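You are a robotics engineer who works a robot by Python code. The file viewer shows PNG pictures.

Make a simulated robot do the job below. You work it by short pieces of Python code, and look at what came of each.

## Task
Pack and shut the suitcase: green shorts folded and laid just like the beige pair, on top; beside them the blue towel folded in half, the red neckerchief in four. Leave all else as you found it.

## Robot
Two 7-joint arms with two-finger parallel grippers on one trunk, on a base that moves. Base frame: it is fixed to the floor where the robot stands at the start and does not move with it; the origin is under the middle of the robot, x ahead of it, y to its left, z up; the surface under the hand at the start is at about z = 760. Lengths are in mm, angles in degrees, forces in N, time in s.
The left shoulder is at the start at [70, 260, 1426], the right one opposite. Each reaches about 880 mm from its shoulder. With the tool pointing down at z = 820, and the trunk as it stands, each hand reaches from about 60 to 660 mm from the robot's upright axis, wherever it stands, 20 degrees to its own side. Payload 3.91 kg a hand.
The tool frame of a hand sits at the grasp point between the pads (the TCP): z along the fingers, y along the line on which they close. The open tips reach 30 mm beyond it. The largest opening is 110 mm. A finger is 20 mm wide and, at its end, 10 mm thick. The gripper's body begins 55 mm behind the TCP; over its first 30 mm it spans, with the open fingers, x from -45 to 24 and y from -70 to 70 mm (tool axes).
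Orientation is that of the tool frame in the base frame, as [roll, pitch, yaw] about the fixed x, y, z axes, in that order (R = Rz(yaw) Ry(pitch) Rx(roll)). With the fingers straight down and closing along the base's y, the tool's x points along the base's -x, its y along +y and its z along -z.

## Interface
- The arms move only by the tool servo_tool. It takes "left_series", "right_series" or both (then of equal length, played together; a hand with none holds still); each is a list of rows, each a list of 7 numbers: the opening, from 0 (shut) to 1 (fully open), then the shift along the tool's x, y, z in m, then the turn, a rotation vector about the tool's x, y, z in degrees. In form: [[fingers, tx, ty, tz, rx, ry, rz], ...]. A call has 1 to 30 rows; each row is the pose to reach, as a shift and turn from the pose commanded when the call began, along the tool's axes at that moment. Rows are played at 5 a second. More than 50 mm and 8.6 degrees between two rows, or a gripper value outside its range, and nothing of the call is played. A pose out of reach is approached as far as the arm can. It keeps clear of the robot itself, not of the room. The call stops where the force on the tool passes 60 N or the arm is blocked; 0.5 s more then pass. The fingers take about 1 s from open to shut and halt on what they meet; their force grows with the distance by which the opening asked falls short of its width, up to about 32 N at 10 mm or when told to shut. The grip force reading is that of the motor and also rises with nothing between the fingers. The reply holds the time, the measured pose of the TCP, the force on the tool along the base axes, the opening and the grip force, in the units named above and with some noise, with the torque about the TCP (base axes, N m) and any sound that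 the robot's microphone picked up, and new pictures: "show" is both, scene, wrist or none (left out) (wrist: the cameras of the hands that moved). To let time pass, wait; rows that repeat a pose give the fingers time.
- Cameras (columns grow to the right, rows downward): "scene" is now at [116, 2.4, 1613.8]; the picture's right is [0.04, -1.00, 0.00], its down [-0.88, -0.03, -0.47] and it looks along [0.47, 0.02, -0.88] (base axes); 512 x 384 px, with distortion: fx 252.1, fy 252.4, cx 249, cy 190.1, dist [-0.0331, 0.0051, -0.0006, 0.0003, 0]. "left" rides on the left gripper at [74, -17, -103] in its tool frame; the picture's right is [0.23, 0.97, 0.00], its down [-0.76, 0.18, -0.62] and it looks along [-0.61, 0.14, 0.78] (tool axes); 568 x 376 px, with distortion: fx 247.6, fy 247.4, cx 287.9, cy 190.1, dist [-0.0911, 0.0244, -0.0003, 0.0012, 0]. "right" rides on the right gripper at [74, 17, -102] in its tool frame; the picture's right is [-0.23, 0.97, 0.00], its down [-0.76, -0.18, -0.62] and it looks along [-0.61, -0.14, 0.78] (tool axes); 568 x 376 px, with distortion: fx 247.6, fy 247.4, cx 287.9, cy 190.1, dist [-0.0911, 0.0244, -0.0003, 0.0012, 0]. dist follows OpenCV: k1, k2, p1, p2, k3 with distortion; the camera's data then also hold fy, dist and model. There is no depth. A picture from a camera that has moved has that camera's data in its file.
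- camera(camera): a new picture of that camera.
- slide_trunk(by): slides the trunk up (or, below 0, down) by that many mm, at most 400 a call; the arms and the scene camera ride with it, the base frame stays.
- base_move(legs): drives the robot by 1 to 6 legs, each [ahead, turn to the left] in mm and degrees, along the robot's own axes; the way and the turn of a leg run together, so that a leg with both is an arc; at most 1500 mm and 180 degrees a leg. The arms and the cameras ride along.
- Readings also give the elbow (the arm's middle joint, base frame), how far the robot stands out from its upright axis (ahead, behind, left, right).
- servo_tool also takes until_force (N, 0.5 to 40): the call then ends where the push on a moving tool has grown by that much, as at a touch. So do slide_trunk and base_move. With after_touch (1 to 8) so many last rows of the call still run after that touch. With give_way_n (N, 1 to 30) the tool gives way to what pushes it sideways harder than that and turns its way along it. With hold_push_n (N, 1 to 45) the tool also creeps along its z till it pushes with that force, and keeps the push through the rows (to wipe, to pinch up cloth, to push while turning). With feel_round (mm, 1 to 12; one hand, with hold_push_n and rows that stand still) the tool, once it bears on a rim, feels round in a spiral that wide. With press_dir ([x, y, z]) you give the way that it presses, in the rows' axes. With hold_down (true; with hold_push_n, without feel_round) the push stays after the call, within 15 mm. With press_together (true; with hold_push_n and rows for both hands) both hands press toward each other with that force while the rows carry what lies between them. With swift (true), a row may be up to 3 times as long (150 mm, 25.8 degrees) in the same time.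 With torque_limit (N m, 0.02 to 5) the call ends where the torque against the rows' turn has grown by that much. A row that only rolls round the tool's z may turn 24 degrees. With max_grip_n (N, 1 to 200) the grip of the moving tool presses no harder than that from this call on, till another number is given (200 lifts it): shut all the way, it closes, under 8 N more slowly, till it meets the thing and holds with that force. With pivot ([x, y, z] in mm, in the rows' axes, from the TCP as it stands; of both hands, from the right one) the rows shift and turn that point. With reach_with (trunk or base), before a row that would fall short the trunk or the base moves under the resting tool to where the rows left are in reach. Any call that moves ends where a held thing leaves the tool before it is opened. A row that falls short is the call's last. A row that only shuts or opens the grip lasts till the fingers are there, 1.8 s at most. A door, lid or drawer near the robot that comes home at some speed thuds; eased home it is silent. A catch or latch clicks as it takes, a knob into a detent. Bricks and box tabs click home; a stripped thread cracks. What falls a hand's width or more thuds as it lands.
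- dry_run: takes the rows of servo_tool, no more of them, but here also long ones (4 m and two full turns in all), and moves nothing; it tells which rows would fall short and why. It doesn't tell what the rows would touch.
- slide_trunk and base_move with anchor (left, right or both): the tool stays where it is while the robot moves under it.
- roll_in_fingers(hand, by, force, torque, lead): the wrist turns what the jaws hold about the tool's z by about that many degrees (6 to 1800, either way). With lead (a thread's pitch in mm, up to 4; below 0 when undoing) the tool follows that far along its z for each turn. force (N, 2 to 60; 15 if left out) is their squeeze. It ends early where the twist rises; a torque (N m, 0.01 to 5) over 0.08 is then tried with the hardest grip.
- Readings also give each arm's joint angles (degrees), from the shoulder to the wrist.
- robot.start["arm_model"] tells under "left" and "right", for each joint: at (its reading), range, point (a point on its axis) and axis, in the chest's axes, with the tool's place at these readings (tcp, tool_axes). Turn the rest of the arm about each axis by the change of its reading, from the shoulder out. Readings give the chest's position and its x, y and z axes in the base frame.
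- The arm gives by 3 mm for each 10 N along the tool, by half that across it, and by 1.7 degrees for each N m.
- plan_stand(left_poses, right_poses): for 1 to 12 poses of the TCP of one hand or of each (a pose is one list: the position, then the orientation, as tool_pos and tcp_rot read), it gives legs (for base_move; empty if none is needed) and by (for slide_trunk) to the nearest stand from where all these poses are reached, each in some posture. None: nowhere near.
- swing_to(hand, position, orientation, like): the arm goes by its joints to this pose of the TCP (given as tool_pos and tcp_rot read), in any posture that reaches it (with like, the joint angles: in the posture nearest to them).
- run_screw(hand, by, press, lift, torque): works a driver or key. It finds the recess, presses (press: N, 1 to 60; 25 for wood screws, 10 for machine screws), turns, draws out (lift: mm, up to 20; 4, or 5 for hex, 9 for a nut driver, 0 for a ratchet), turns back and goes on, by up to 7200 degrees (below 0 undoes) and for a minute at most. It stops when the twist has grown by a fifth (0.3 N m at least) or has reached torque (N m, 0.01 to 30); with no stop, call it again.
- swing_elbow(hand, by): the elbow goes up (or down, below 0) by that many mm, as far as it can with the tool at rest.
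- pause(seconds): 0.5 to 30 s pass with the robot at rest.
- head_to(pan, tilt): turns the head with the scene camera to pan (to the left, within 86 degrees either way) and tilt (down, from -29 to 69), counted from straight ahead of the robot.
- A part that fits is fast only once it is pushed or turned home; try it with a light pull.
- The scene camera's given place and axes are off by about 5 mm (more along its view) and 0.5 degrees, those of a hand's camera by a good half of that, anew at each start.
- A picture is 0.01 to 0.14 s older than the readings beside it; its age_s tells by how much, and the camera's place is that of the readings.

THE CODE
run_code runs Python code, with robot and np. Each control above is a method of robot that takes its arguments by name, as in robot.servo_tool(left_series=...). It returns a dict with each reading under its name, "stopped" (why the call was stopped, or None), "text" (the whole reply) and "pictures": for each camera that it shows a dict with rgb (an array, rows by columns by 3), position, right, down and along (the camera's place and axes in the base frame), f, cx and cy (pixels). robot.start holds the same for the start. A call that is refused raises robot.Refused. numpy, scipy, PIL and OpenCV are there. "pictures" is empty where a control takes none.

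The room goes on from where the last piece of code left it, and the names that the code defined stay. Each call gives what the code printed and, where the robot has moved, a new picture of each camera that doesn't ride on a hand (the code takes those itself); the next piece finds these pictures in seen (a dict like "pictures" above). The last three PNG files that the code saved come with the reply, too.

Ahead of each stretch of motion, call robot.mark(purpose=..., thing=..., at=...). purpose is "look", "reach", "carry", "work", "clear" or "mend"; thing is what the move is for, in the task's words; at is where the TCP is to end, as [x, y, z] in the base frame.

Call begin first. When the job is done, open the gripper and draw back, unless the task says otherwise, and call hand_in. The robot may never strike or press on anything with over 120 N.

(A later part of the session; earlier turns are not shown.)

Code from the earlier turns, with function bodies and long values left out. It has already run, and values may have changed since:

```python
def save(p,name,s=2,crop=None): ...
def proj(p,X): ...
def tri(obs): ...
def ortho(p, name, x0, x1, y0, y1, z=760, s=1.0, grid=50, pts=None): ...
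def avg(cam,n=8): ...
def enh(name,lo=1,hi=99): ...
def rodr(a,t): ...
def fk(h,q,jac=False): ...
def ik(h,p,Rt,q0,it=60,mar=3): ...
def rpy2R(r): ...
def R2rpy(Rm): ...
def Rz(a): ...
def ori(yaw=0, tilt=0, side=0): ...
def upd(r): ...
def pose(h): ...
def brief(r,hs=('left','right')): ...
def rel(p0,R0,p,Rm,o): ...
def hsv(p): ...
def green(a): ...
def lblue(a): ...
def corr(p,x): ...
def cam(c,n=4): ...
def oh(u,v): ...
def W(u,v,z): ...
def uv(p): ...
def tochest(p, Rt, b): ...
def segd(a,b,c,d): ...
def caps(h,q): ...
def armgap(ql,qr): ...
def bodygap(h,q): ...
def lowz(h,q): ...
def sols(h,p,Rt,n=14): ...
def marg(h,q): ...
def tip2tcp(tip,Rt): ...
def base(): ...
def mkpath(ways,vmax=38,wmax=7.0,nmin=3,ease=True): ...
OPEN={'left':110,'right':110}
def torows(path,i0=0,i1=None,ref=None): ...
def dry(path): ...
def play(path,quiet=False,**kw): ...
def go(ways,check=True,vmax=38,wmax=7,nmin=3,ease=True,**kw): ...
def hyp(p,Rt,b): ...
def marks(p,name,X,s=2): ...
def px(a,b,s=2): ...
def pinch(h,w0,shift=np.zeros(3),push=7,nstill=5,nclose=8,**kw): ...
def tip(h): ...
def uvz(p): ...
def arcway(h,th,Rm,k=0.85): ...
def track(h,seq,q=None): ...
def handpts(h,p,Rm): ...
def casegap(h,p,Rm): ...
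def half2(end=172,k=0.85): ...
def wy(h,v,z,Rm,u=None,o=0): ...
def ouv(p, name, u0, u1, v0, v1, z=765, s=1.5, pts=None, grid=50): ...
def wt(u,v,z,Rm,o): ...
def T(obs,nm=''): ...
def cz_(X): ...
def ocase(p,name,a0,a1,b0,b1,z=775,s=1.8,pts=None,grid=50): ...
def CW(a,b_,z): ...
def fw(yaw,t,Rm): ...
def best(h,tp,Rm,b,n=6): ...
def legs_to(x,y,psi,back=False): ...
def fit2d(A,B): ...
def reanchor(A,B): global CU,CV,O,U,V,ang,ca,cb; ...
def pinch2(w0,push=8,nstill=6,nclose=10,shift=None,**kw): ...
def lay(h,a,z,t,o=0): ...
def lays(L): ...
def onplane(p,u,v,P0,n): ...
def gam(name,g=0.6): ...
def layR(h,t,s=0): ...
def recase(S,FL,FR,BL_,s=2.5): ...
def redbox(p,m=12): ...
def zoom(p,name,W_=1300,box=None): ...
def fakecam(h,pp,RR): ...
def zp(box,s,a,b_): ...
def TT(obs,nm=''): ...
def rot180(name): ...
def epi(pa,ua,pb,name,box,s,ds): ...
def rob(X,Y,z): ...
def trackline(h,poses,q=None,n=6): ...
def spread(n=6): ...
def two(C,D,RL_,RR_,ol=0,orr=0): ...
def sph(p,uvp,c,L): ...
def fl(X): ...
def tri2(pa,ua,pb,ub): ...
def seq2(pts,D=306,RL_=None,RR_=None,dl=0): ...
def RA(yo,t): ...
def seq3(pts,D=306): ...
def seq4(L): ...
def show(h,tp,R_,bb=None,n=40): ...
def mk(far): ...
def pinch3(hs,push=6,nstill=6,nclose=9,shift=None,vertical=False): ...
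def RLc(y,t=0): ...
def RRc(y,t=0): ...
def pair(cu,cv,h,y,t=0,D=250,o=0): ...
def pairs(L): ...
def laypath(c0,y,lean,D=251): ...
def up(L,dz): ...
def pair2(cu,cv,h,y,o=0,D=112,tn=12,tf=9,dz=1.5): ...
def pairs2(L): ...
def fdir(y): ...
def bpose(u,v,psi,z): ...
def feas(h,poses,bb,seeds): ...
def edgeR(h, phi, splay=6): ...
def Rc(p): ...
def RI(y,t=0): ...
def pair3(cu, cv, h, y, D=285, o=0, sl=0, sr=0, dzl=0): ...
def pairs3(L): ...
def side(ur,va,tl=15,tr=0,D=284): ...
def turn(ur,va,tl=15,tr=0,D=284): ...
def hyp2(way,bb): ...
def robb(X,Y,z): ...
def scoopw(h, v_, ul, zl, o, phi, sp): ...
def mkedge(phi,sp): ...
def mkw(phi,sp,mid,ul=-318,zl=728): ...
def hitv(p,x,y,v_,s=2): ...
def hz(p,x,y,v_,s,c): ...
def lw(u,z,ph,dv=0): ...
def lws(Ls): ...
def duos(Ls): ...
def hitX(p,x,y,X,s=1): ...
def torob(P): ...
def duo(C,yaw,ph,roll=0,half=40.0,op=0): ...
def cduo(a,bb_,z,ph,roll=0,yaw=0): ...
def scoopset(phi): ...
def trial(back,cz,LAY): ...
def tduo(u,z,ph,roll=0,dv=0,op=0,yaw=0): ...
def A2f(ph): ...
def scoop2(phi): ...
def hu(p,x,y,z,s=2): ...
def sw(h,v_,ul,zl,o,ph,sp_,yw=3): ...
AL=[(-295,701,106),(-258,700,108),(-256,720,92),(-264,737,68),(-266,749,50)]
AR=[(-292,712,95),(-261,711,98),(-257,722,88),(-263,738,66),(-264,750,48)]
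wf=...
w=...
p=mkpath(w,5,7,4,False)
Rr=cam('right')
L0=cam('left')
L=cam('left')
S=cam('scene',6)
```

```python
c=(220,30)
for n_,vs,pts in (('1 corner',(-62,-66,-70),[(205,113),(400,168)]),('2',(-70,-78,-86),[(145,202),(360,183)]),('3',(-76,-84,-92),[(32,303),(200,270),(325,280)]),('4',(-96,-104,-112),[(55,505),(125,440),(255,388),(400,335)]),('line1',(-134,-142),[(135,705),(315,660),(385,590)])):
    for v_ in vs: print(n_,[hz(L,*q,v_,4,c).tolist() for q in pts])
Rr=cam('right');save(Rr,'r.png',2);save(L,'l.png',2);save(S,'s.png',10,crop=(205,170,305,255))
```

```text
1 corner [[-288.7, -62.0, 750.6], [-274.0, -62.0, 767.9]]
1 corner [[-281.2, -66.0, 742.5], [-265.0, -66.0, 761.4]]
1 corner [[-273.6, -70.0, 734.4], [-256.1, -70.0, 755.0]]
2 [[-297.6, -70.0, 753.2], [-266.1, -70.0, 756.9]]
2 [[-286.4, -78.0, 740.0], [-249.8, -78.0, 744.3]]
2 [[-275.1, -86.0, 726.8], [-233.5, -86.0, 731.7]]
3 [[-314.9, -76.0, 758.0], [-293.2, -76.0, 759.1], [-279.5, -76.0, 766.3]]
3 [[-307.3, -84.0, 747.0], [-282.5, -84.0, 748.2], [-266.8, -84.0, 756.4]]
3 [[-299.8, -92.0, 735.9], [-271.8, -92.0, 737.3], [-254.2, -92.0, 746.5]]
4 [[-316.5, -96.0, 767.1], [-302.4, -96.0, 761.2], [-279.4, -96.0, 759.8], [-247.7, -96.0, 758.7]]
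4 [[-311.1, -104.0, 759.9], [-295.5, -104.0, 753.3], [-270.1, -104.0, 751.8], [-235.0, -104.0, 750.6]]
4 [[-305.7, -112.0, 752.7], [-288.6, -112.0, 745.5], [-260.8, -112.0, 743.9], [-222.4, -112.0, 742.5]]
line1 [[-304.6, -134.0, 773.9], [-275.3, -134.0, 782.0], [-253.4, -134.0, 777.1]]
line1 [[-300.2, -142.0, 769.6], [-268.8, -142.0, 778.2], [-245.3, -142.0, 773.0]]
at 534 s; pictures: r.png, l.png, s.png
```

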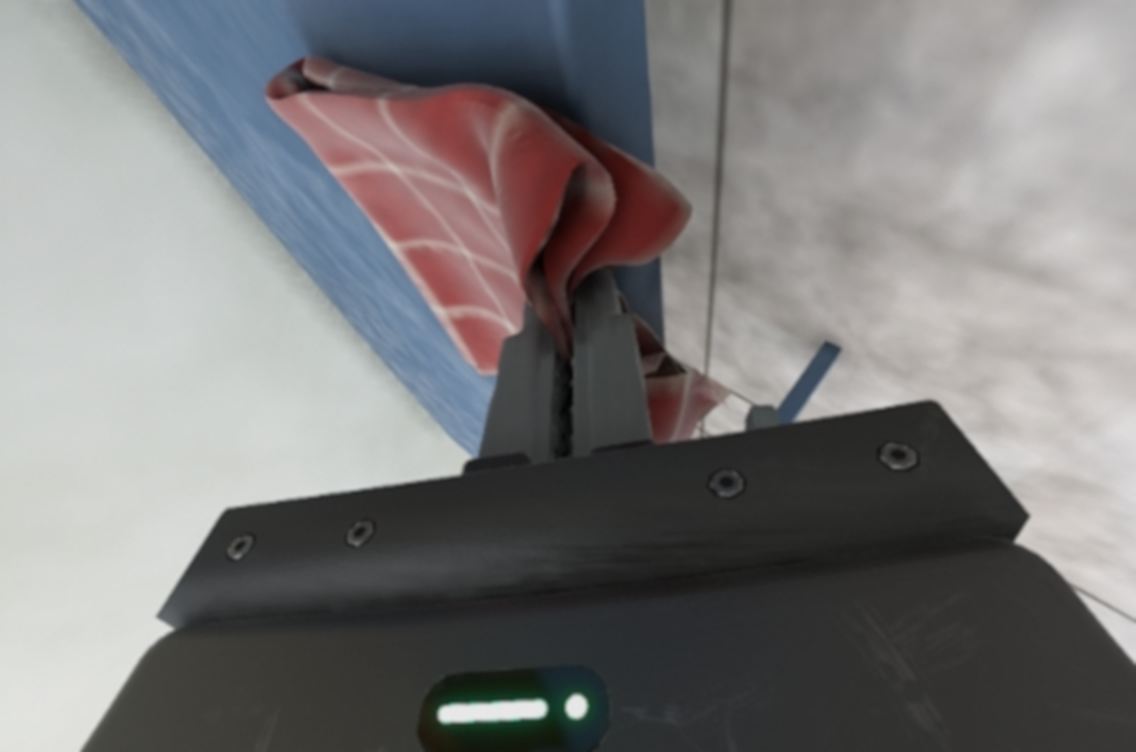

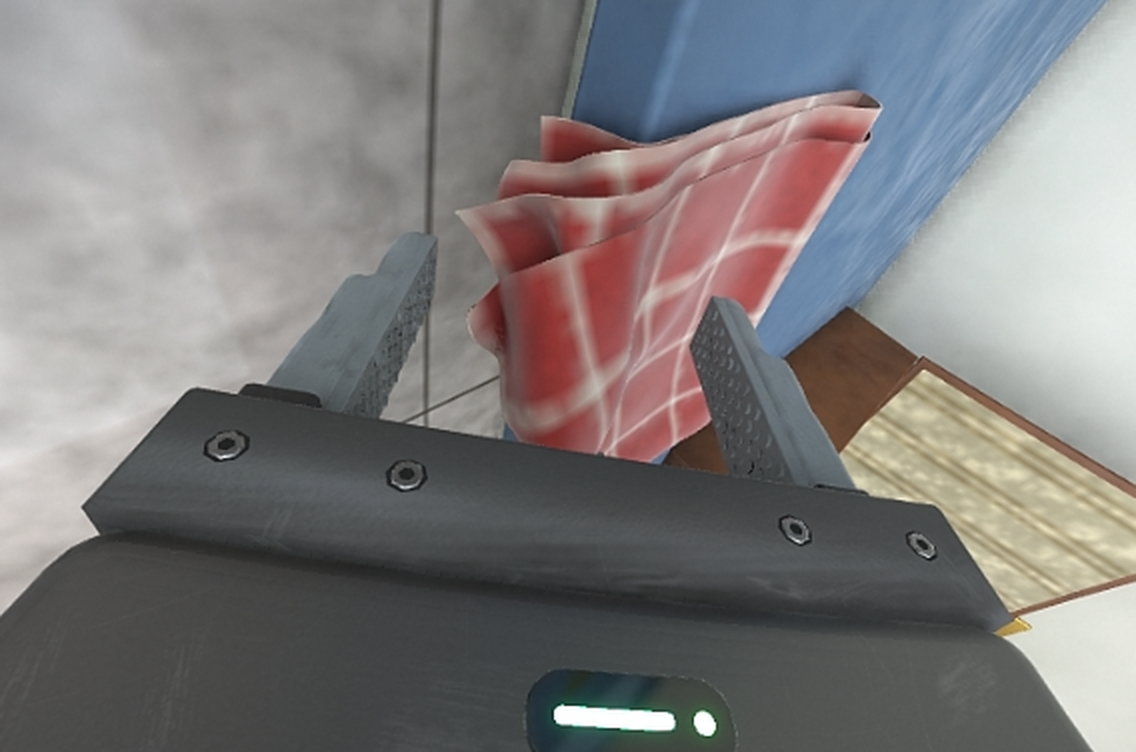

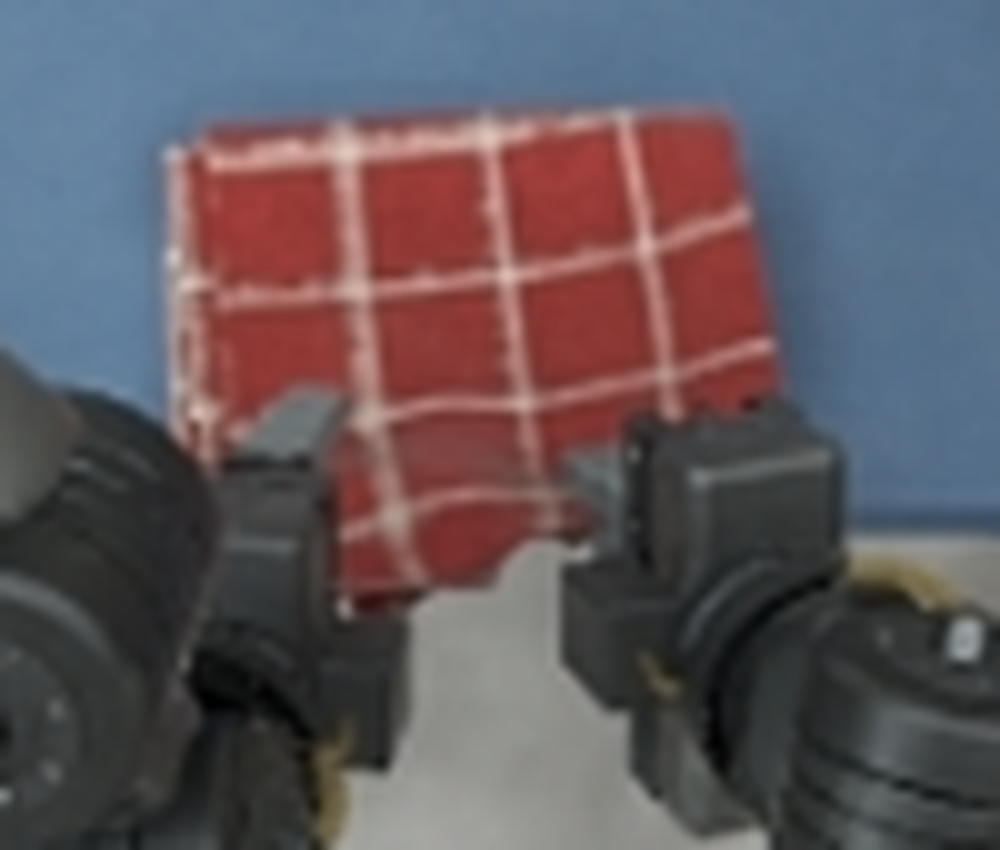

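```python
robot.mark(purpose='reach',thing='red neckerchief',at=[float(x) for x in W(-276,-120,794)])
w={'left':[sw('left',-118,-286,724,82,45,10,0),sw('left',-120,-269,728,78,44,10,0),sw('left',-120,-269,745,58,44,10,0),sw('left',-120,-268,757,42,44,10,0)]}
r=go(w,vmax=10)
L=cam('left');save(L,'l.png',5,crop=(220,30,420,240));Rr=cam('right');save(Rr,'r.png',5,crop=(220,30,420,240))
print(uvz(tip('left')),uvz(tip('right')))
```

```text
t 536.2 stopped None base [-112.0, -313.3, 1.4] chest z 1317.1
  left [307.1, -256.4, 792.8] [133.6, 7.0, 86.8] F [1.1, 0.5, 0.3] open 41.7 0.1 q [65.2, 2.4, -137.3, 100.9, -25.5, -78.6, 76.0] elb [286.0, -48.0, 1137.0]
  # left joints allow a turn about the tool's z of: [290.0, -270.0]
  rows 7 err {'left': [-0.3, 0.3, 0.2]}
[-253.7 -119.7  772.3] [-256.9 -197.2  774. ]
at 536 s; pictures: scene, l.png, r.png
```

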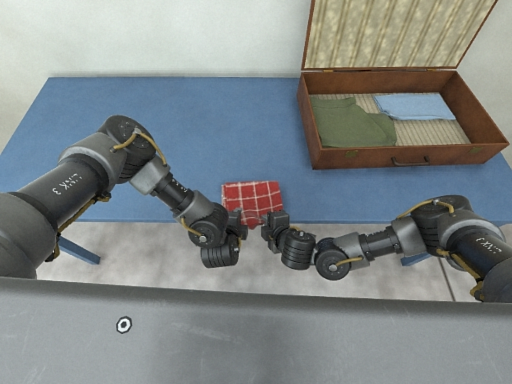

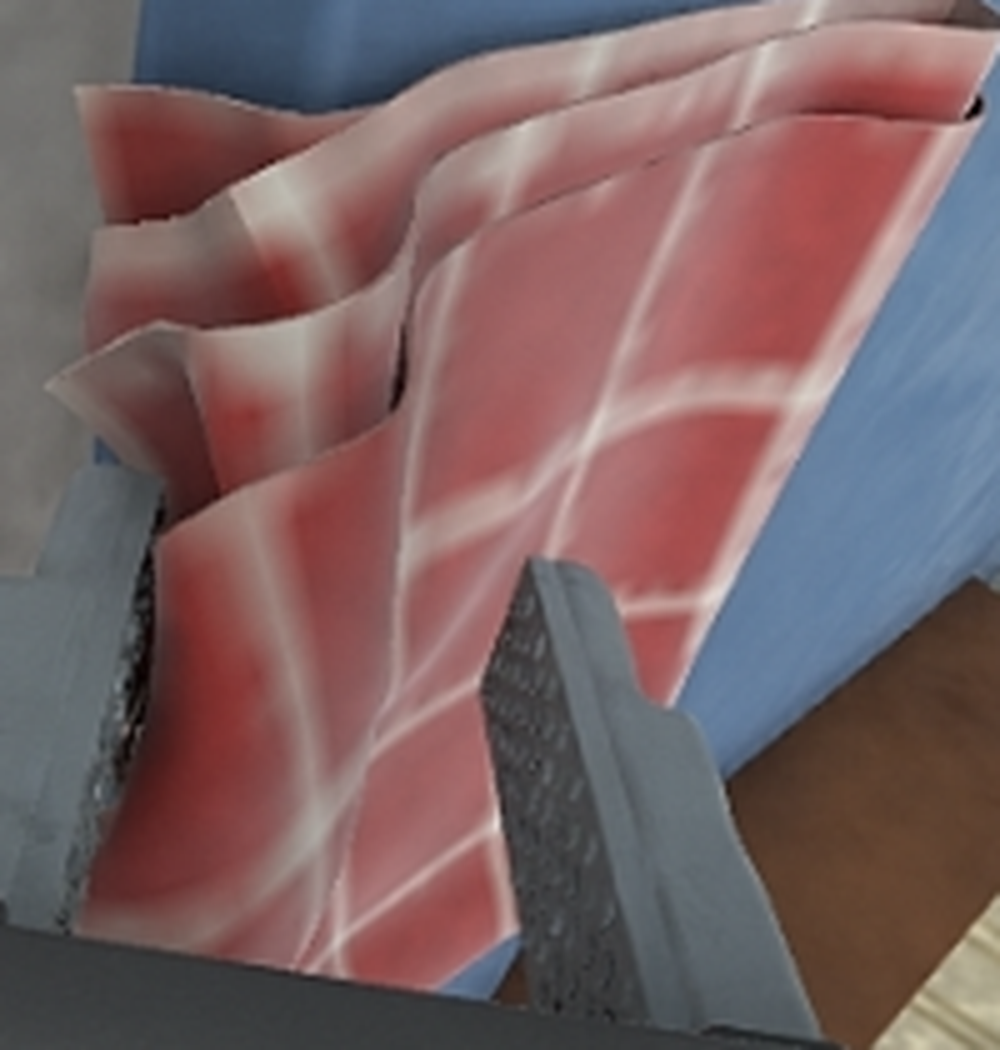

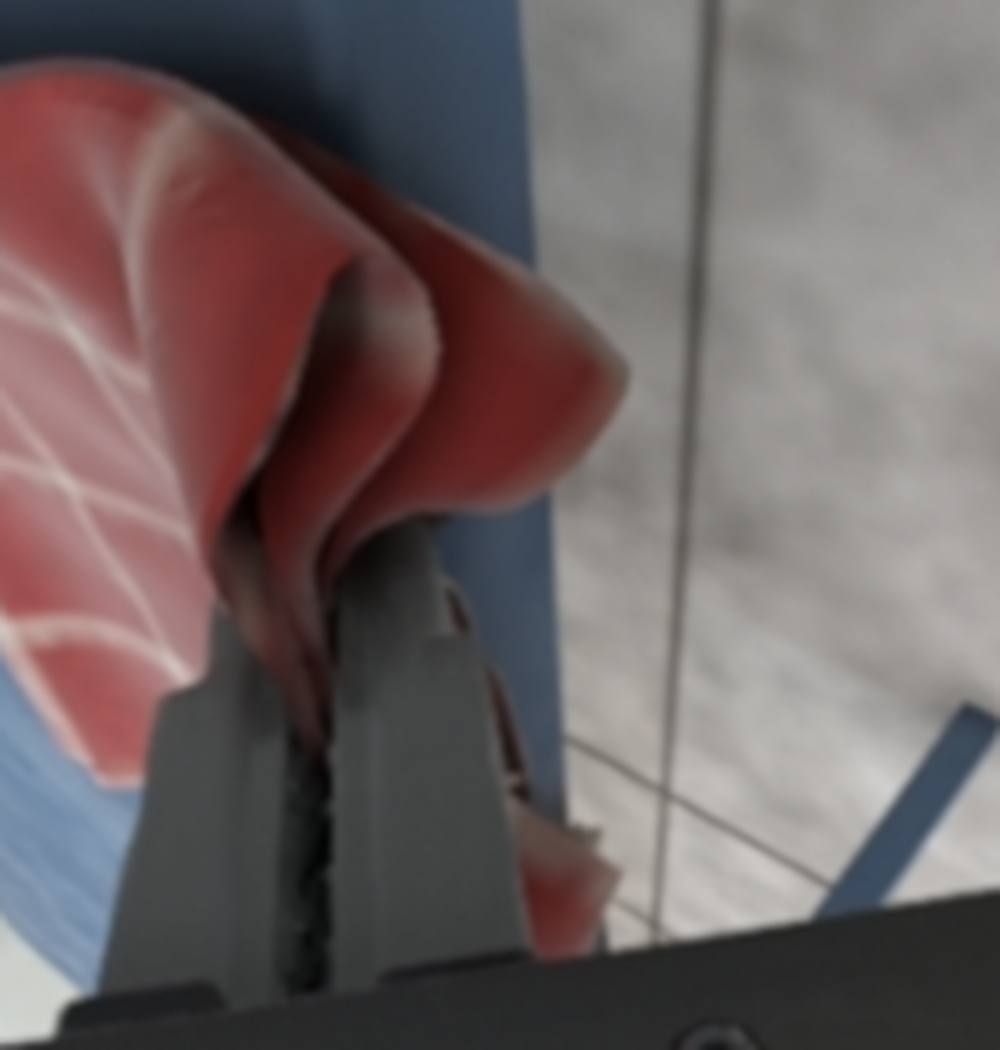

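```python
robot.mark(purpose='mend',thing='red neckerchief',at=[float(x) for x in W(-272,-197,845)])
w={'left':[sw('left',-120,-280,758,62,44,10,0),sw('left',-120,-288,762,85,44,10,0)],'right':[sw('right',-197,-256,797,0,43,16,3),sw('right',-197,-252,822,0,42,16,3)]}
r=go(w,vmax=9)
L=cam('left');save(L,'l.png',2);Rr=cam('right');save(Rr,'r.png',2);S=cam('scene',6);save(S,'s.png',10,crop=(205,170,305,255))
print(uvz(tip('left')),uvz(tip('right')))
```

```text
t 537.9 stopped None base [-112.0, -313.3, 1.4] chest z 1316.2
  left [302.0, -256.9, 813.6] [133.8, 6.9, 86.8] F [1.4, 0.1, 0.6] open 84.8 0.0 q [63.9, 6.4, -130.4, 105.3, -29.5, -81.6, 72.5] elb [282.0, -25.0, 1132.0]
  right [315.5, -348.3, 841.4] [-131.0, 10.7, -71.0] F [1.1, 0.4, 1.0] open 3.1 31.8 q [49.8, 22.6, -122.9, 109.4, 45.5, -62.9, -20.0] elb [231.0, -686.0, 1071.0]
  # left joints allow a turn about the tool's z of: [300.0, -270.0]
  # right joints allow a turn about the tool's z of: [260.0, -180.0]
  rows 7 err {'left': [-0.3, 0.2, 0.5], 'right': [0.1, -0.3, 0.1]}
[-258.8 -119.8  793. ] [-252.  -197.3  822.1]
at 538 s; pictures: scene, l.png, r.png, s.png
```

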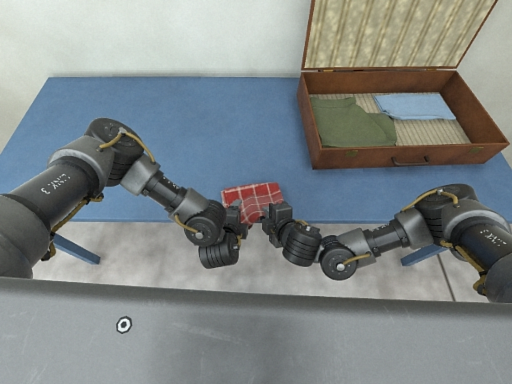

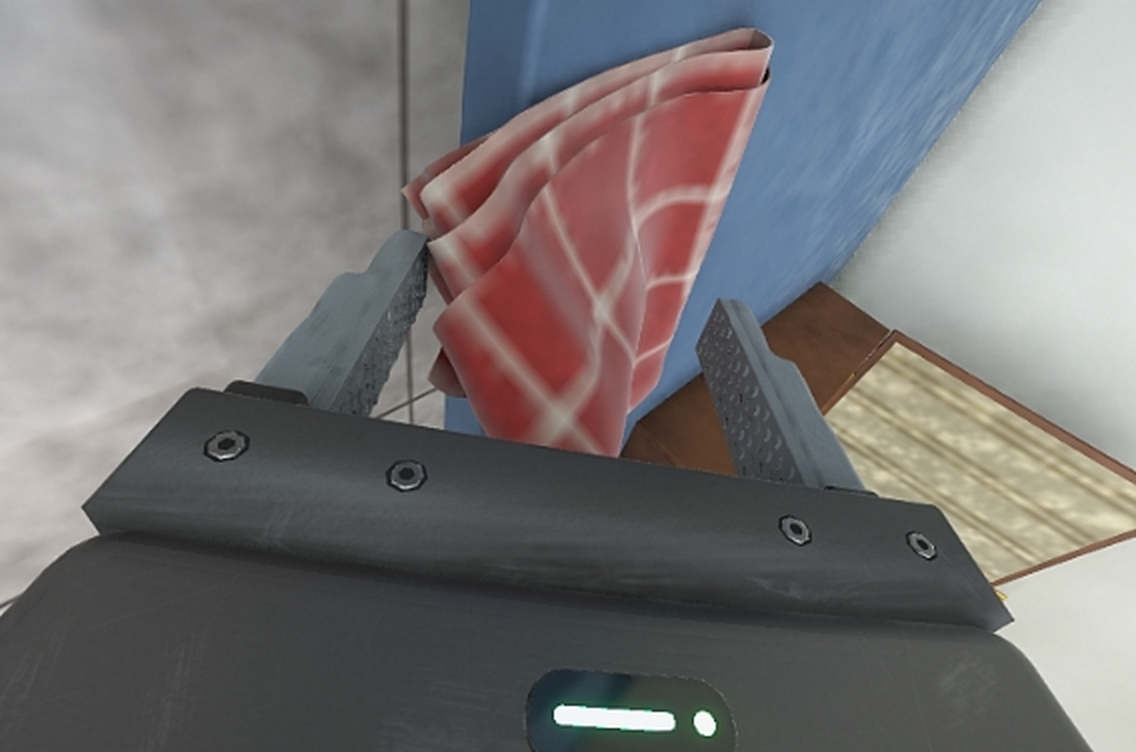

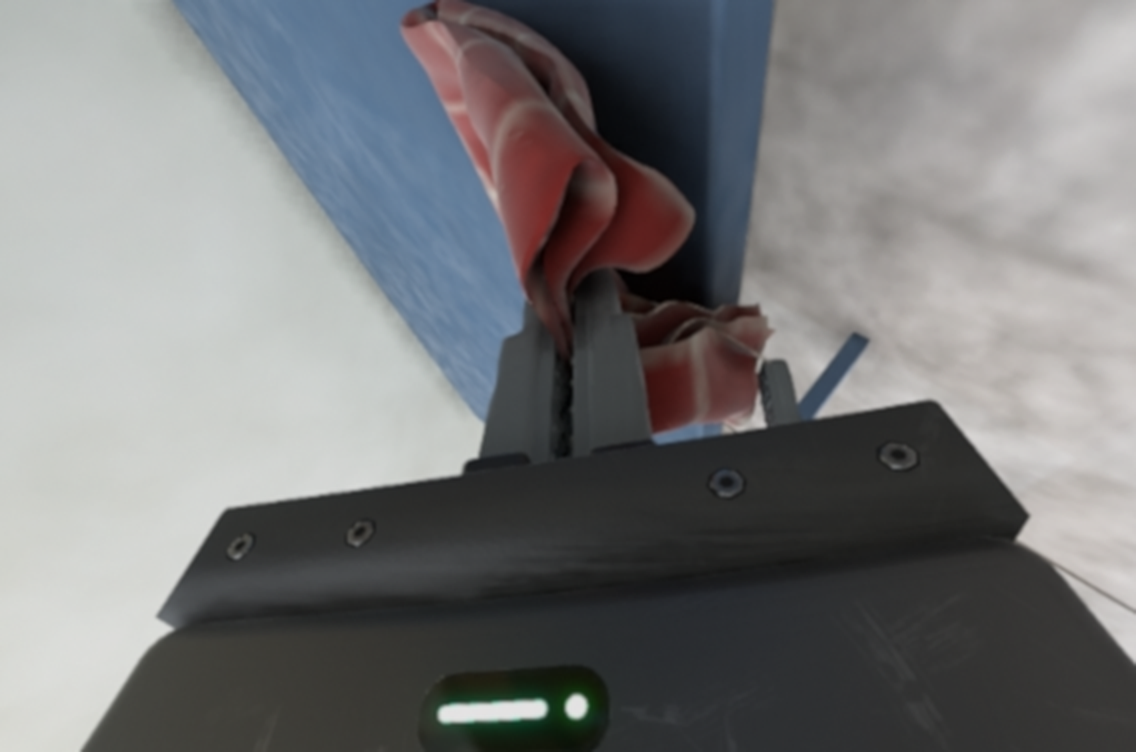

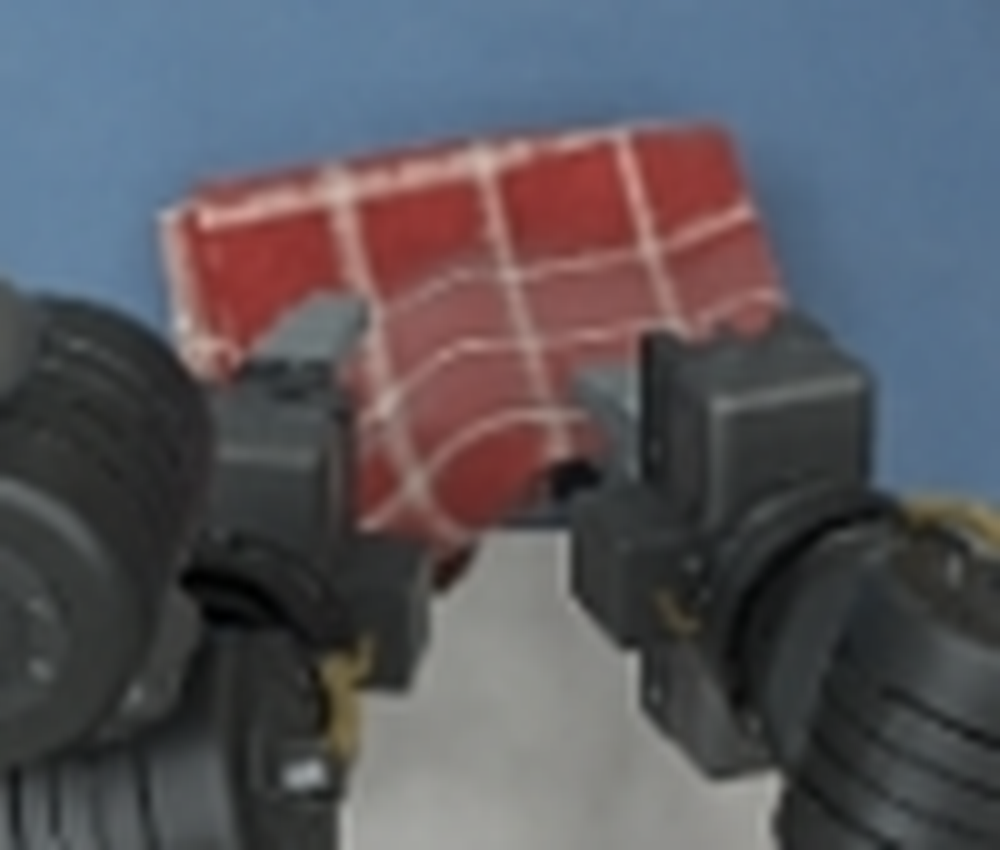

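```python
sc=lambda x,y:px(x+2050,y+1700,10)
def T2(pa,a,pb,b_): 
    q=tri2(pa,a,pb,b_);return np.round(uvz(q[0])).tolist(),round(float(q[1]),1)
print('x1 line1',T2(L,px(560,412,2),S,sc(415,490)),'x2 line1',T2(L,px(600,310,2),S,sc(385,405)))
print('c1',T2(L,px(403,188,2),Rr,px(758,307,2)),T2(L,px(403,188,2),Rr,px(773,331,2)))
print('c4',T2(L,px(435,330,2),Rr,px(752,415,2)),T2(L,px(430,378,2),Rr,px(765,335,2)))
for q in [(403,188),(422,195),(432,240),(435,330),(430,378),(455,295),(490,435)]:
    print(q,[hitv(L,*q,v_).tolist() for v_ in (-80,-100,-120,-140)])
save(L,'l.png',6,crop=(180,50,340,235));save(Rr,'r.png',8,crop=(290,130,420,230))
```

```text
x1 line1 ([-277.0, -143.0, 812.0], 1.4) x2 line1 ([-240.0, -134.0, 792.0], 0.7)
c1 ([-269.0, -117.0, 725.0], 12.1) ([-278.0, -112.0, 732.0], 4.0)
c4 ([-298.0, -123.0, 782.0], 4.0) ([-291.0, -159.0, 770.0], 4.7)
(403, 188) [[-307.0, -80.0, 779.7], [-289.6, -100.0, 748.9], [-272.3, -120.0, 718.1], [-254.9, -140.0, 687.3]]
(422, 195) [[-305.0, -80.0, 783.5], [-286.9, -100.0, 754.1], [-268.8, -120.0, 724.7], [-250.7, -140.0, 695.3]]
(432, 240) [[-311.4, -80.0, 797.4], [-295.7, -100.0, 773.1], [-280.0, -120.0, 748.9], [-264.3, -140.0, 724.6]]
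(435, 330) [[-323.5, -80.0, 817.1], [-312.3, -100.0, 800.1], [-301.0, -120.0, 783.1], [-289.8, -140.0, 766.2]]
(430, 378) [[-329.2, -80.0, 824.7], [-320.1, -100.0, 810.5], [-311.0, -120.0, 796.3], [-301.8, -140.0, 782.1]]
(455, 295) [[-316.4, -80.0, 811.9], [-302.5, -100.0, 793.0], [-288.6, -120.0, 774.1], [-274.7, -140.0, 755.3]]
(490, 435) [[-328.1, -80.0, 836.9], [-318.6, -100.0, 827.2], [-309.0, -120.0, 817.6], [-299.5, -140.0, 807.9]]
at 538 s; pictures: l.png, r.png
```

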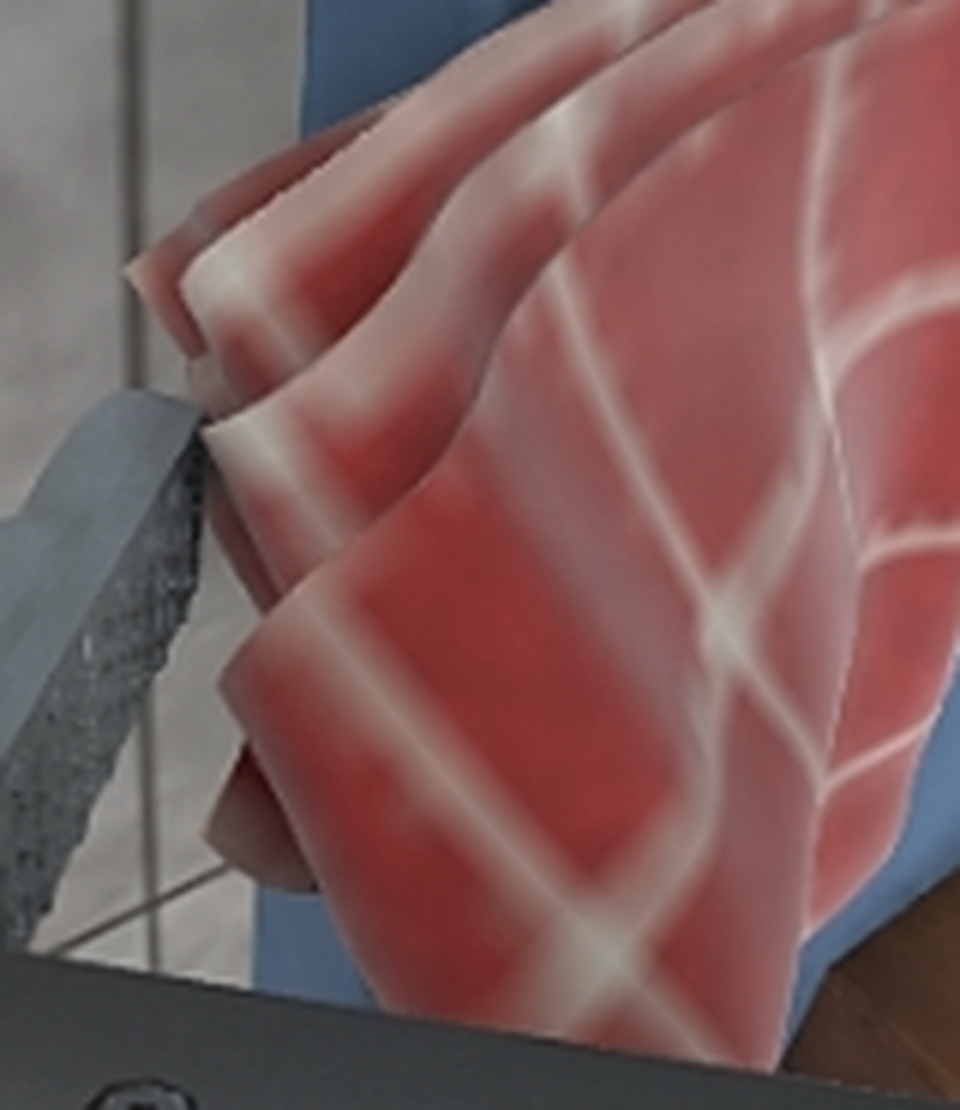

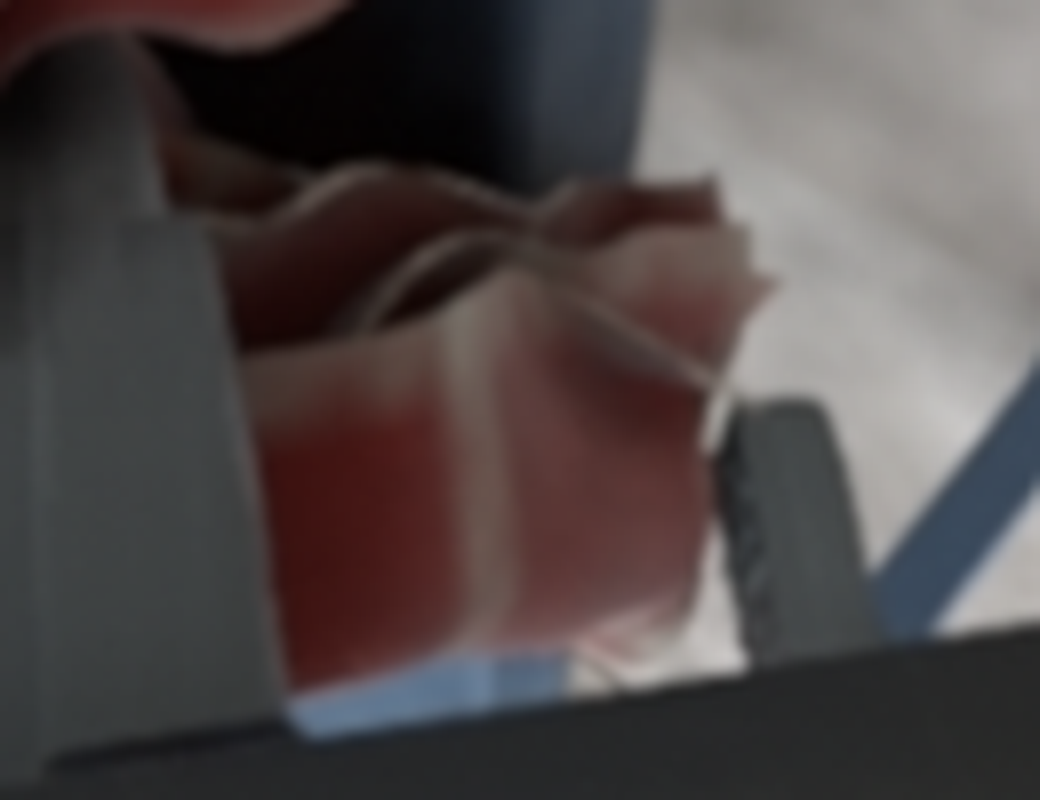

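```python
def lpath(ph,yw,sp_=10):
    o=lambda z:min(108,max(0,(790-z)/np.cos(np.radians(ph))))
    P=[(-325,735),(-305,700),(-255,697),(-262,715),(-267,738),(-267,755)]
    return [sw('left',-120,u,z,o(z),ph,sp_,yw) for u,z in P]+[sw('left',-120,-262,773,0,ph,sp_,yw)]
rdown=[sw('right',-197,-257,775,0,44,16,3)]*7
for ph in (15,22,30,36):
    for yw in (0,-12,-25):
        t_=dry(mkpath({'left':lpath(ph,yw),'right':rdown},20));print(ph,yw,t_[:120])
```

```text
15 0 left hand would fall short: row 10 (row 10: joint 3, 5 at its end (1 is at the shoulder); short by 11.0 mm and 0.0 degre
15 -12 left hand would fall short: row 6, 7, 8, 9, 10, 11, 12, 13 (row 6: joint 3, 6 at its end (1 is at the shoulder); short b
15 -25 left hand would fall short: row 6, 7, 8, 9, 10, 11, 12, 13, 14 (row 6: joint 3, 5, 6 at its end (1 is at the shoulder); 
22 0 left hand would fall short: row 8, 9 (row 8: joint 3 at its end (1 is at the shoulder); short by 7.0 mm and 0.0 degrees;
22 -12 left hand would fall short: row 6, 7, 8, 9, 10, 11, 12 (row 6: joint 3, 5 at its end (1 is at the shoulder); short by 12
22 -25 left hand would fall short: row 5, 6, 7, 8, 9, 10, 11, 12, 13, 14 (row 5: joint 3, 5 at its end (1 is at the shoulder); 
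30 0 left hand would fall short: row 8, 9 (row 8: joint 3 at its end (1 is at the shoulder); short by 23.0 mm and 0.0 degrees
30 -12 left hand would fall short: row 5, 6, 7, 8, 9, 10, 11, 12 (row 5: joint 3, 5 at its end (1 is at the shoulder); short by
30 -25 left hand would fall short: row 3, 4, 5, 6, 7, 8, 9, 10, 11, 12, 13 (row 3: joint 3 at its end (1 is at the shoulder); s
36 0 left hand would fall short: row 7, 8, 9 (row 7: joint 3 at its end (1 is at the shoulder); short by 20.0 mm and 0.0 degr
36 -12 left hand would fall short: row 4, 5, 6, 7, 8, 9, 10, 11, 12 (row 4: joint 3, 5 at its end (1 is at the shoulder); short
36 -25 left hand would fall short: row 3, 4, 5, 6, 7, 8, 9, 10, 11, 12, 13 (row 3: joint 3 at its end (1 is at the shoulder); s
at 538 s; pictures: scene
```

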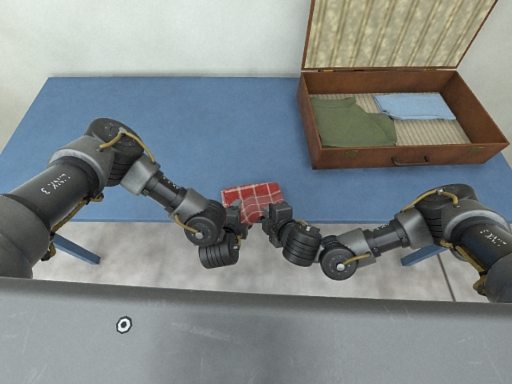

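```python
b=base();f_=Rz(b[2])@[1,0,0]
for back,cz in [(0,1380),(60,1317),(110,1317),(60,1380)]:
    bb=(b[0]-back*f_[0],b[1]-back*f_[1],b[2],cz)
    for ph in (10,18,28):
      for yw in (0,4):
        cur={h:[(*pose(h),OPEN[h])] for h in('left','right')}
        w={'left':cur['left']+lpath(ph,yw),'right':cur['right']+rdown};w={h:[hyp2(q,bb) for q in w[h]] for h in w}
        t_=dry(mkpath(w,20));print(back,cz,ph,yw,t_[:120])
```

```text
0 1380 10 0 left hand would fall short: row 13, 14 (row 13: the arm would meet the robot's body; short by 24.0 mm and 0.0 degrees; a
0 1380 10 4 left hand would fall short: row 11, 12, 13, 14, 15 (row 11: the arm would meet the robot's body; short by 21.0 mm and 0.
0 1380 18 0 every row is in reach
0 1380 18 4 every row is in reach
0 1380 28 0 every row is in reach
0 1380 28 4 every row is in reach
60 1317 10 0 left hand would fall short: row 11, 12, 13, 14, 15, 16, 17 (row 11: joint 3 at its end (1 is at the shoulder); short by 
60 1317 10 4 left hand would fall short: row 12, 13, 14, 15 (row 12: joint 3 at its end (1 is at the shoulder); short by 20.0 mm and 
60 1317 18 0 left hand would fall short: row 11, 12, 13, 14, 15, 16, 17 (row 11: joint 3 at its end (1 is at the shoulder); short by 
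60 1317 18 4 left hand would fall short: row 11, 12, 13, 14, 15 (row 11: joint 3 at its end (1 is at the shoulder); short by 4.0 mm a
60 1317 28 0 left hand would fall short: row 9, 10, 11, 12, 13, 14, 15, 16 (row 9: joint 3 at its end (1 is at the shoulder); short b
60 1317 28 4 left hand would fall short: row 11, 12, 13 (row 11: joint 3 at its end (1 is at the shoulder); short by 23.0 mm and 0.0 
110 1317 10 0 every row is in reach
110 1317 10 4 every row is in reach
110 1317 18 0 every row is in reach
110 1317 18 4 left hand would fall short: row 13, 14, 15, 16, 17, 18, 19, 20, 21 (row 13: joint 3 at its end (1 is at the shoulder); s
110 1317 28 0 every row is in reach
110 1317 28 4 left hand would fall short: row 14, 15, 16, 17, 18, 19, 20, 21, 22 (row 14: joint 3 at its end (1 is at the shoulder); s
60 1380 10 0 left hand would fall short: row 13, 14, 15, 16 (row 13: the arm would meet the robot's body; short by 9.0 mm and 0.0 deg
60 1380 10 4 left hand would fall short: row 12, 13, 14, 15, 16, 17 (row 12: the arm would meet the robot's body; short by 4.0 mm and
60 1380 18 0 every row is in reach
60 1380 18 4 every row is in reach
60 1380 28 0 every row is in reach
60 1380 28 4 every row is in reach
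at 538 s; pictures: scene
```

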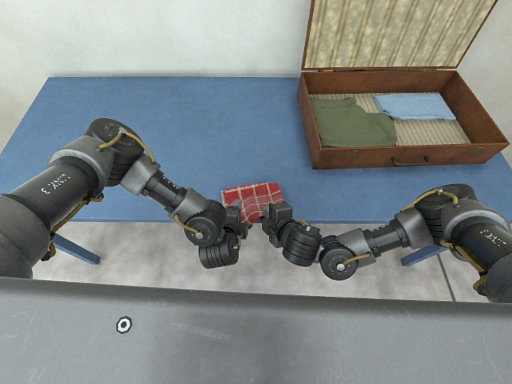

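```python
robot.mark(purpose='mend',thing='red neckerchief',at=[float(x) for x in W(-325,-120,755)])
r=upd(robot.slide_trunk(by=65,anchor='both'));b=base();brief(r)
w={'left':[sw('left',-119,-318,745,88,32,10,1),sw('left',-118,-318,705,90,18,10,2)],'right':[sw('right',-197,-255,795,0,43,16,3),sw('right',-197,-259,777,0,44,16,3)]}
rest={'left':[sw('left',-120,-250,702,90,18,10,2),sw('left',-120,-265,735,55,18,10,2),sw('left',-120,-268,762,20,18,10,2),sw('left',-120,-264,775,0,18,10,2),sw('left',-120,-250,820,0,40,10,2),sw('left',-120,-190,920,0,70,10,2),sw('left',-120,-140,1080,0,88,10,2)],
 'right':[w['right'][-1]]*4+[sw('right',-197,-245,820,0,50,16,3),sw('right',-197,-185,920,0,70,16,3),sw('right',-197,-135,1080,0,88,16,3)]}
t_=dry(mkpath({h:w[h]+rest[h] for h in w},25));print(t_[:250])
if 'every row' in t_:
    r=go(w,vmax=12,wmax=4)
L=cam('left');save(L,'l.png',2);Rr=cam('right');save(Rr,'r.png',2);S=cam('scene',6);ouv(S,'o.png',-340,-60,-320,0,z=765,s=3)
print(uvz(tip('left')),uvz(tip('right')))
```

```text
t 539.8 stopped None base [-112.0, -313.3, 1.4] chest z 1381.4
  left [302.5, -257.3, 812.3] [133.7, 7.0, 86.7] F [1.2, 0.0, 0.9] open 84.8 0.1 q [62.9, -2.8, -146.5, 92.6, -17.1, -74.9, 77.0] elb [276.0, -79.0, 1186.0]
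  right [315.7, -347.8, 840.7] [-131.0, 10.7, -71.0] F [0.9, 0.4, 0.9] open 3.1 32.4 q [44.7, 20.4, -122.9, 96.5, 40.9, -54.6, -13.4] elb [211.0, -673.0, 1111.0]
left hand would fall short: row 2, 25, 26, 27, 28, 29 (row 2: joint 3 at its end (1 is at the shoulder); short by 18.0 mm and 5.0 degrees; another posture of the arm reaches the last pose; with reach_with the robot looks for a place from which the ro
[-258.4 -120.3  791.7] [-251.8 -196.8  821.4]
at 540 s; pictures: scene, l.png, r.png, o.png
```

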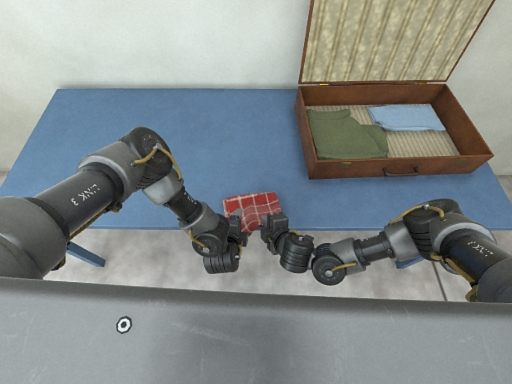

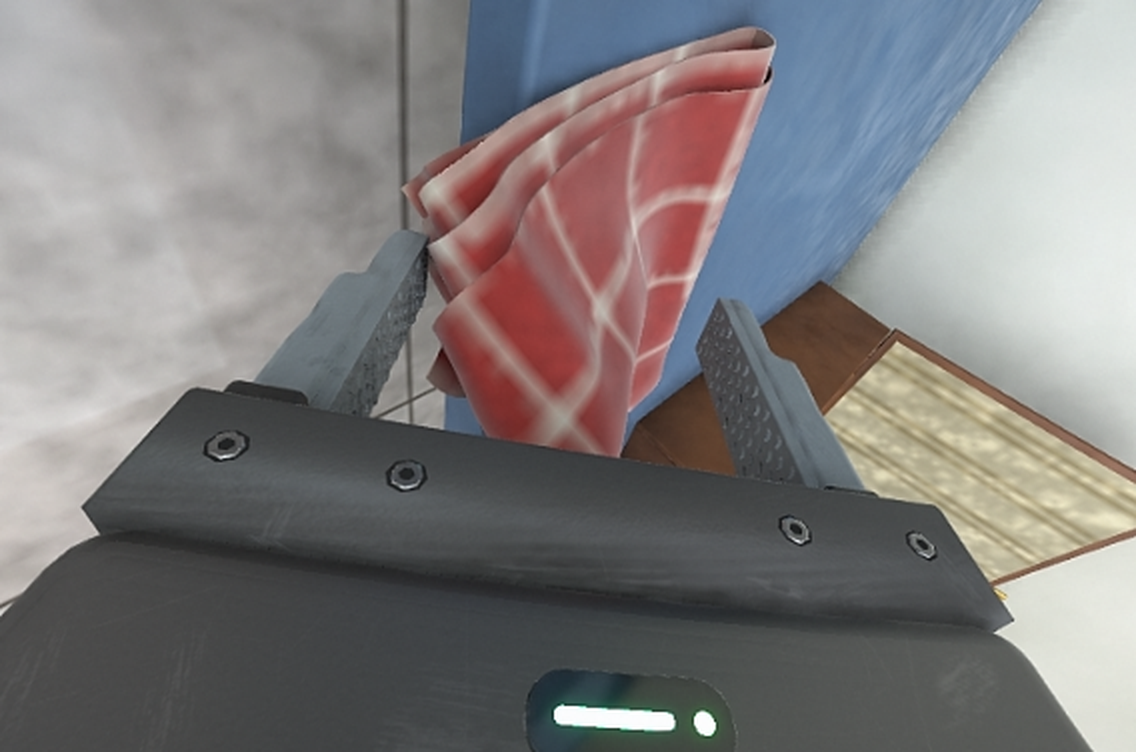

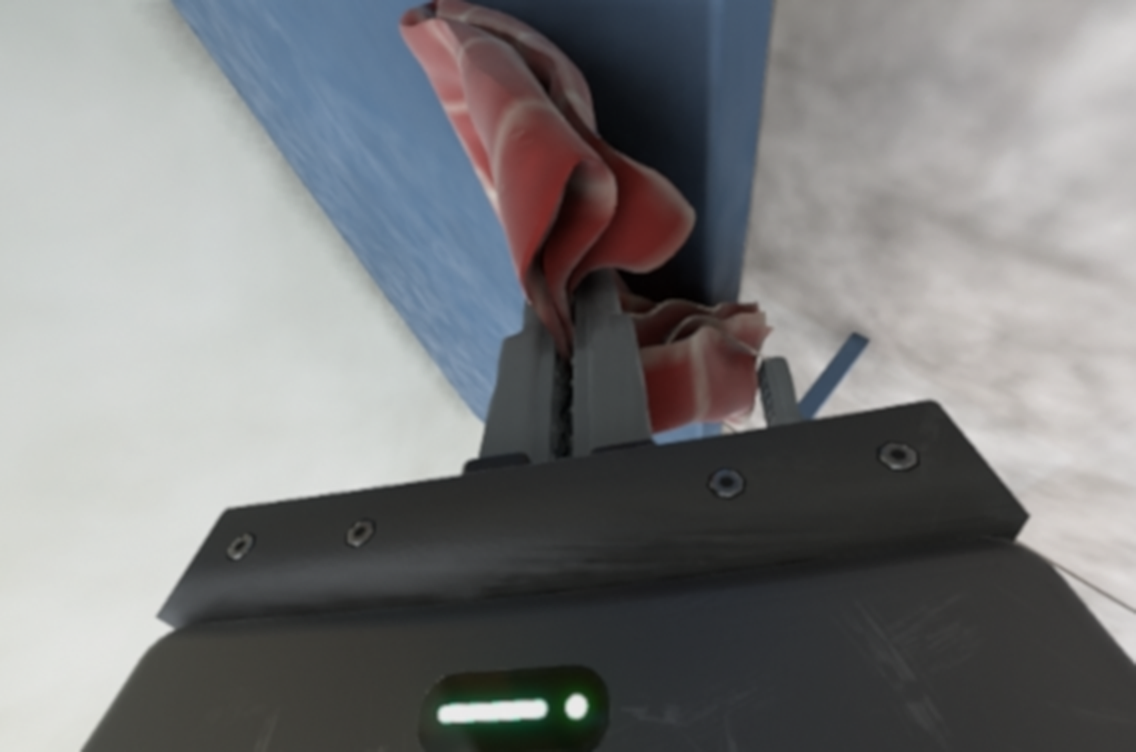

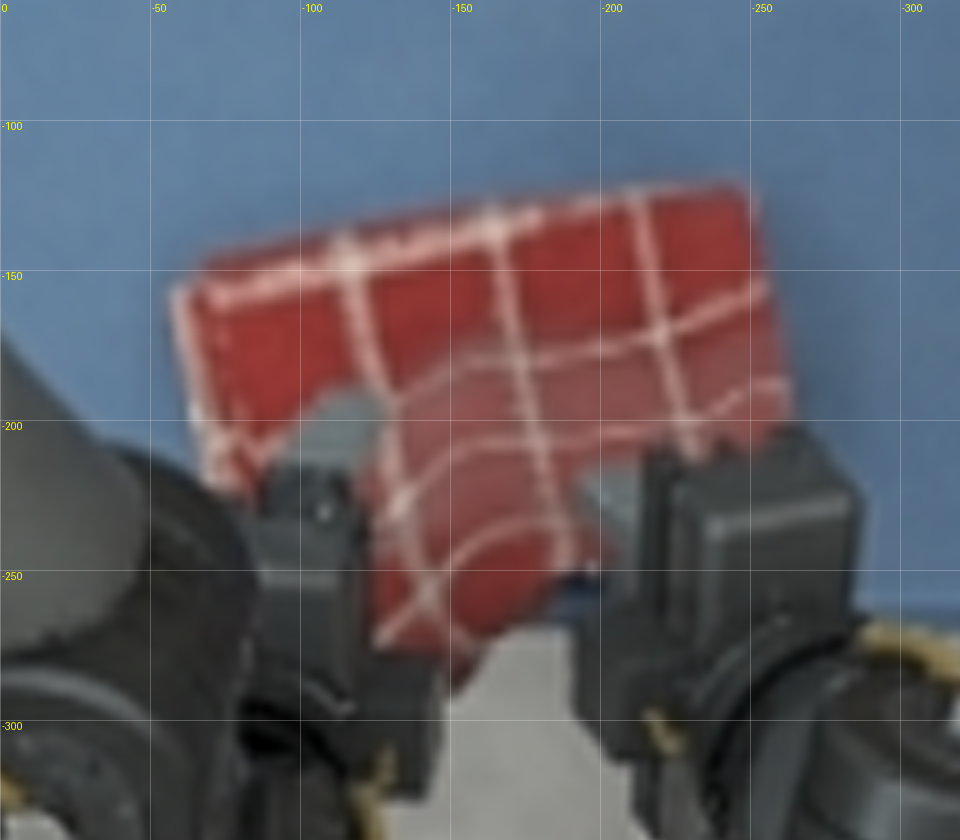

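```python
def plan(ph,yw,vL=-98,vR=-176,first=(-300,750,38)):
    w={'left':[sw('left',vL-8,first[0],first[1],88,first[2],10,yw),sw('left',vL,-318,700,94,ph,10,yw)],'right':[sw('right',-190,-254,795,0,43,16,0),sw('right',vR,-257,777,0,44,16,-3)]}
    rest={'left':[sw('left',vL,-252,700,94,ph,10,yw),sw('left',vL,-265,735,55,ph,10,yw),sw('left',vL,-268,762,20,ph,10,yw),sw('left',vL,-264,775,0,ph,10,yw),sw('left',vL,-245,820,0,45,10,0),sw('left',vL,-185,920,0,70,10,0),sw('left',vL,-135,1080,0,88,10,0)],
     'right':[w['right'][-1]]*4+[sw('right',vR,-242,820,0,50,16,0),sw('right',vR,-182,920,0,70,16,0),sw('right',vR,-132,1080,0,88,16,0)]}
    return w,rest
for ph in (18,24,30):
  for yw in (-3,2,6):
    w,rest=plan(ph,yw);p=mkpath({h:w[h]+rest[h] for h in w},25);print(ph,yw,len(p['left']),dry(p)[:150])
```

```text
18 -3 30 left hand would fall short: row 26, 27, 28, 29, 30 (row 26: joint 6 at its end (1 is at the shoulder); short by 8.0 mm and 1.0 degrees; another postur
18 2 29 left hand would fall short: row 25, 26, 27, 28, 29 (row 25: joint 6 at its end (1 is at the shoulder); short by 7.0 mm and 1.0 degrees; another postur
18 6 30 left hand would fall short: row 5, 6, 7, 8, 9, 10, 14, 15 (row 5: joint 3 at its end (1 is at the shoulder); short by 21.0 mm and 6.0 degrees; another
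24 -3 28 left hand would fall short: row 24, 25, 26, 27, 28 (row 24: joint 6 at its end (1 is at the shoulder); short by 8.0 mm and 1.0 degrees; another postur
24 2 28 left hand would fall short: row 24, 25, 26, 27, 28 (row 24: joint 6 at its end (1 is at the shoulder); short by 8.0 mm and 1.0 degrees; another postur
24 6 29 left hand would fall short: row 4, 5, 6, 7, 8, 9, 10, 13 (row 4: joint 3 at its end (1 is at the shoulder); short by 11.0 mm and 2.0 degrees; another 
30 -3 27 left hand would fall short: row 23, 24, 25, 26, 27 (row 23: joint 6 at its end (1 is at the shoulder); short by 7.0 mm and 1.0 degrees; another postur
30 2 27 left hand would fall short: row 23, 24, 25, 26, 27 (row 23: joint 6 at its end (1 is at the shoulder); short by 7.0 mm and 1.0 degrees; another postur
30 6 27 left hand would fall short: row 4, 5, 6, 7, 8, 9 (row 4: joint 3 at its end (1 is at the shoulder); short by 19.0 mm and 2.0 degrees; another posture
at 540 s; pictures: scene
```

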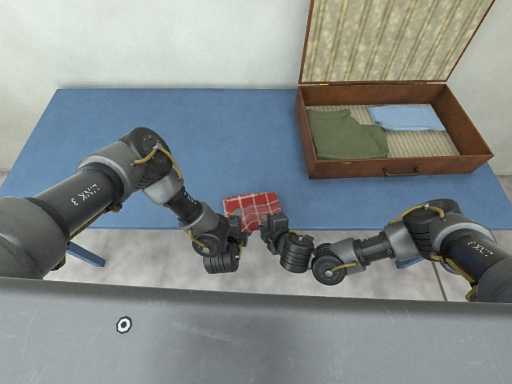

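```python
w,rest=plan(18,0)
robot.mark(purpose='mend',thing='red neckerchief',at=[float(x) for x in W(-332,-98,755)])
r=go(w,vmax=12,wmax=4)
L=cam('left');save(L,'l.png',2);Rr=cam('right');save(Rr,'r.png',2);S=cam('scene',6);ouv(S,'o.png',-340,-60,-320,0,z=765,s=3)
print(uvz(tip('left')),uvz(tip('right')))
```

```text
t 544.2 stopped None base [-112.0, -313.3, 1.4] chest z 1382.2
  left [248.6, -239.2, 754.8] [107.8, 3.1, 84.4] F [1.5, 0.4, 0.6] open 93.5 0.1 q [6.1, 5.0, -95.9, 51.8, 71.9, -15.1, -40.7] elb [-11.0, -48.0, 1004.0]
  right [308.8, -325.1, 798.2] [-133.0, 11.2, -77.6] F [0.4, 0.5, 1.4] open 3.1 32.2 q [38.4, 14.4, -118.9, 85.6, 38.8, -55.7, -8.6] elb [186.0, -634.0, 1080.0]
  # left joints allow a turn about the tool's z of: [150.0, -260.0]
  # right joints allow a turn about the tool's z of: [260.0, -200.0]
  rows 9 err {'left': [-0.5, -0.4, 1.0], 'right': [0.2, 0.1, 1.2]}
[-304.   -98.5  745.6] [-256.9 -176.   778.1]
at 544 s; pictures: scene, l.png, r.png, o.png
```

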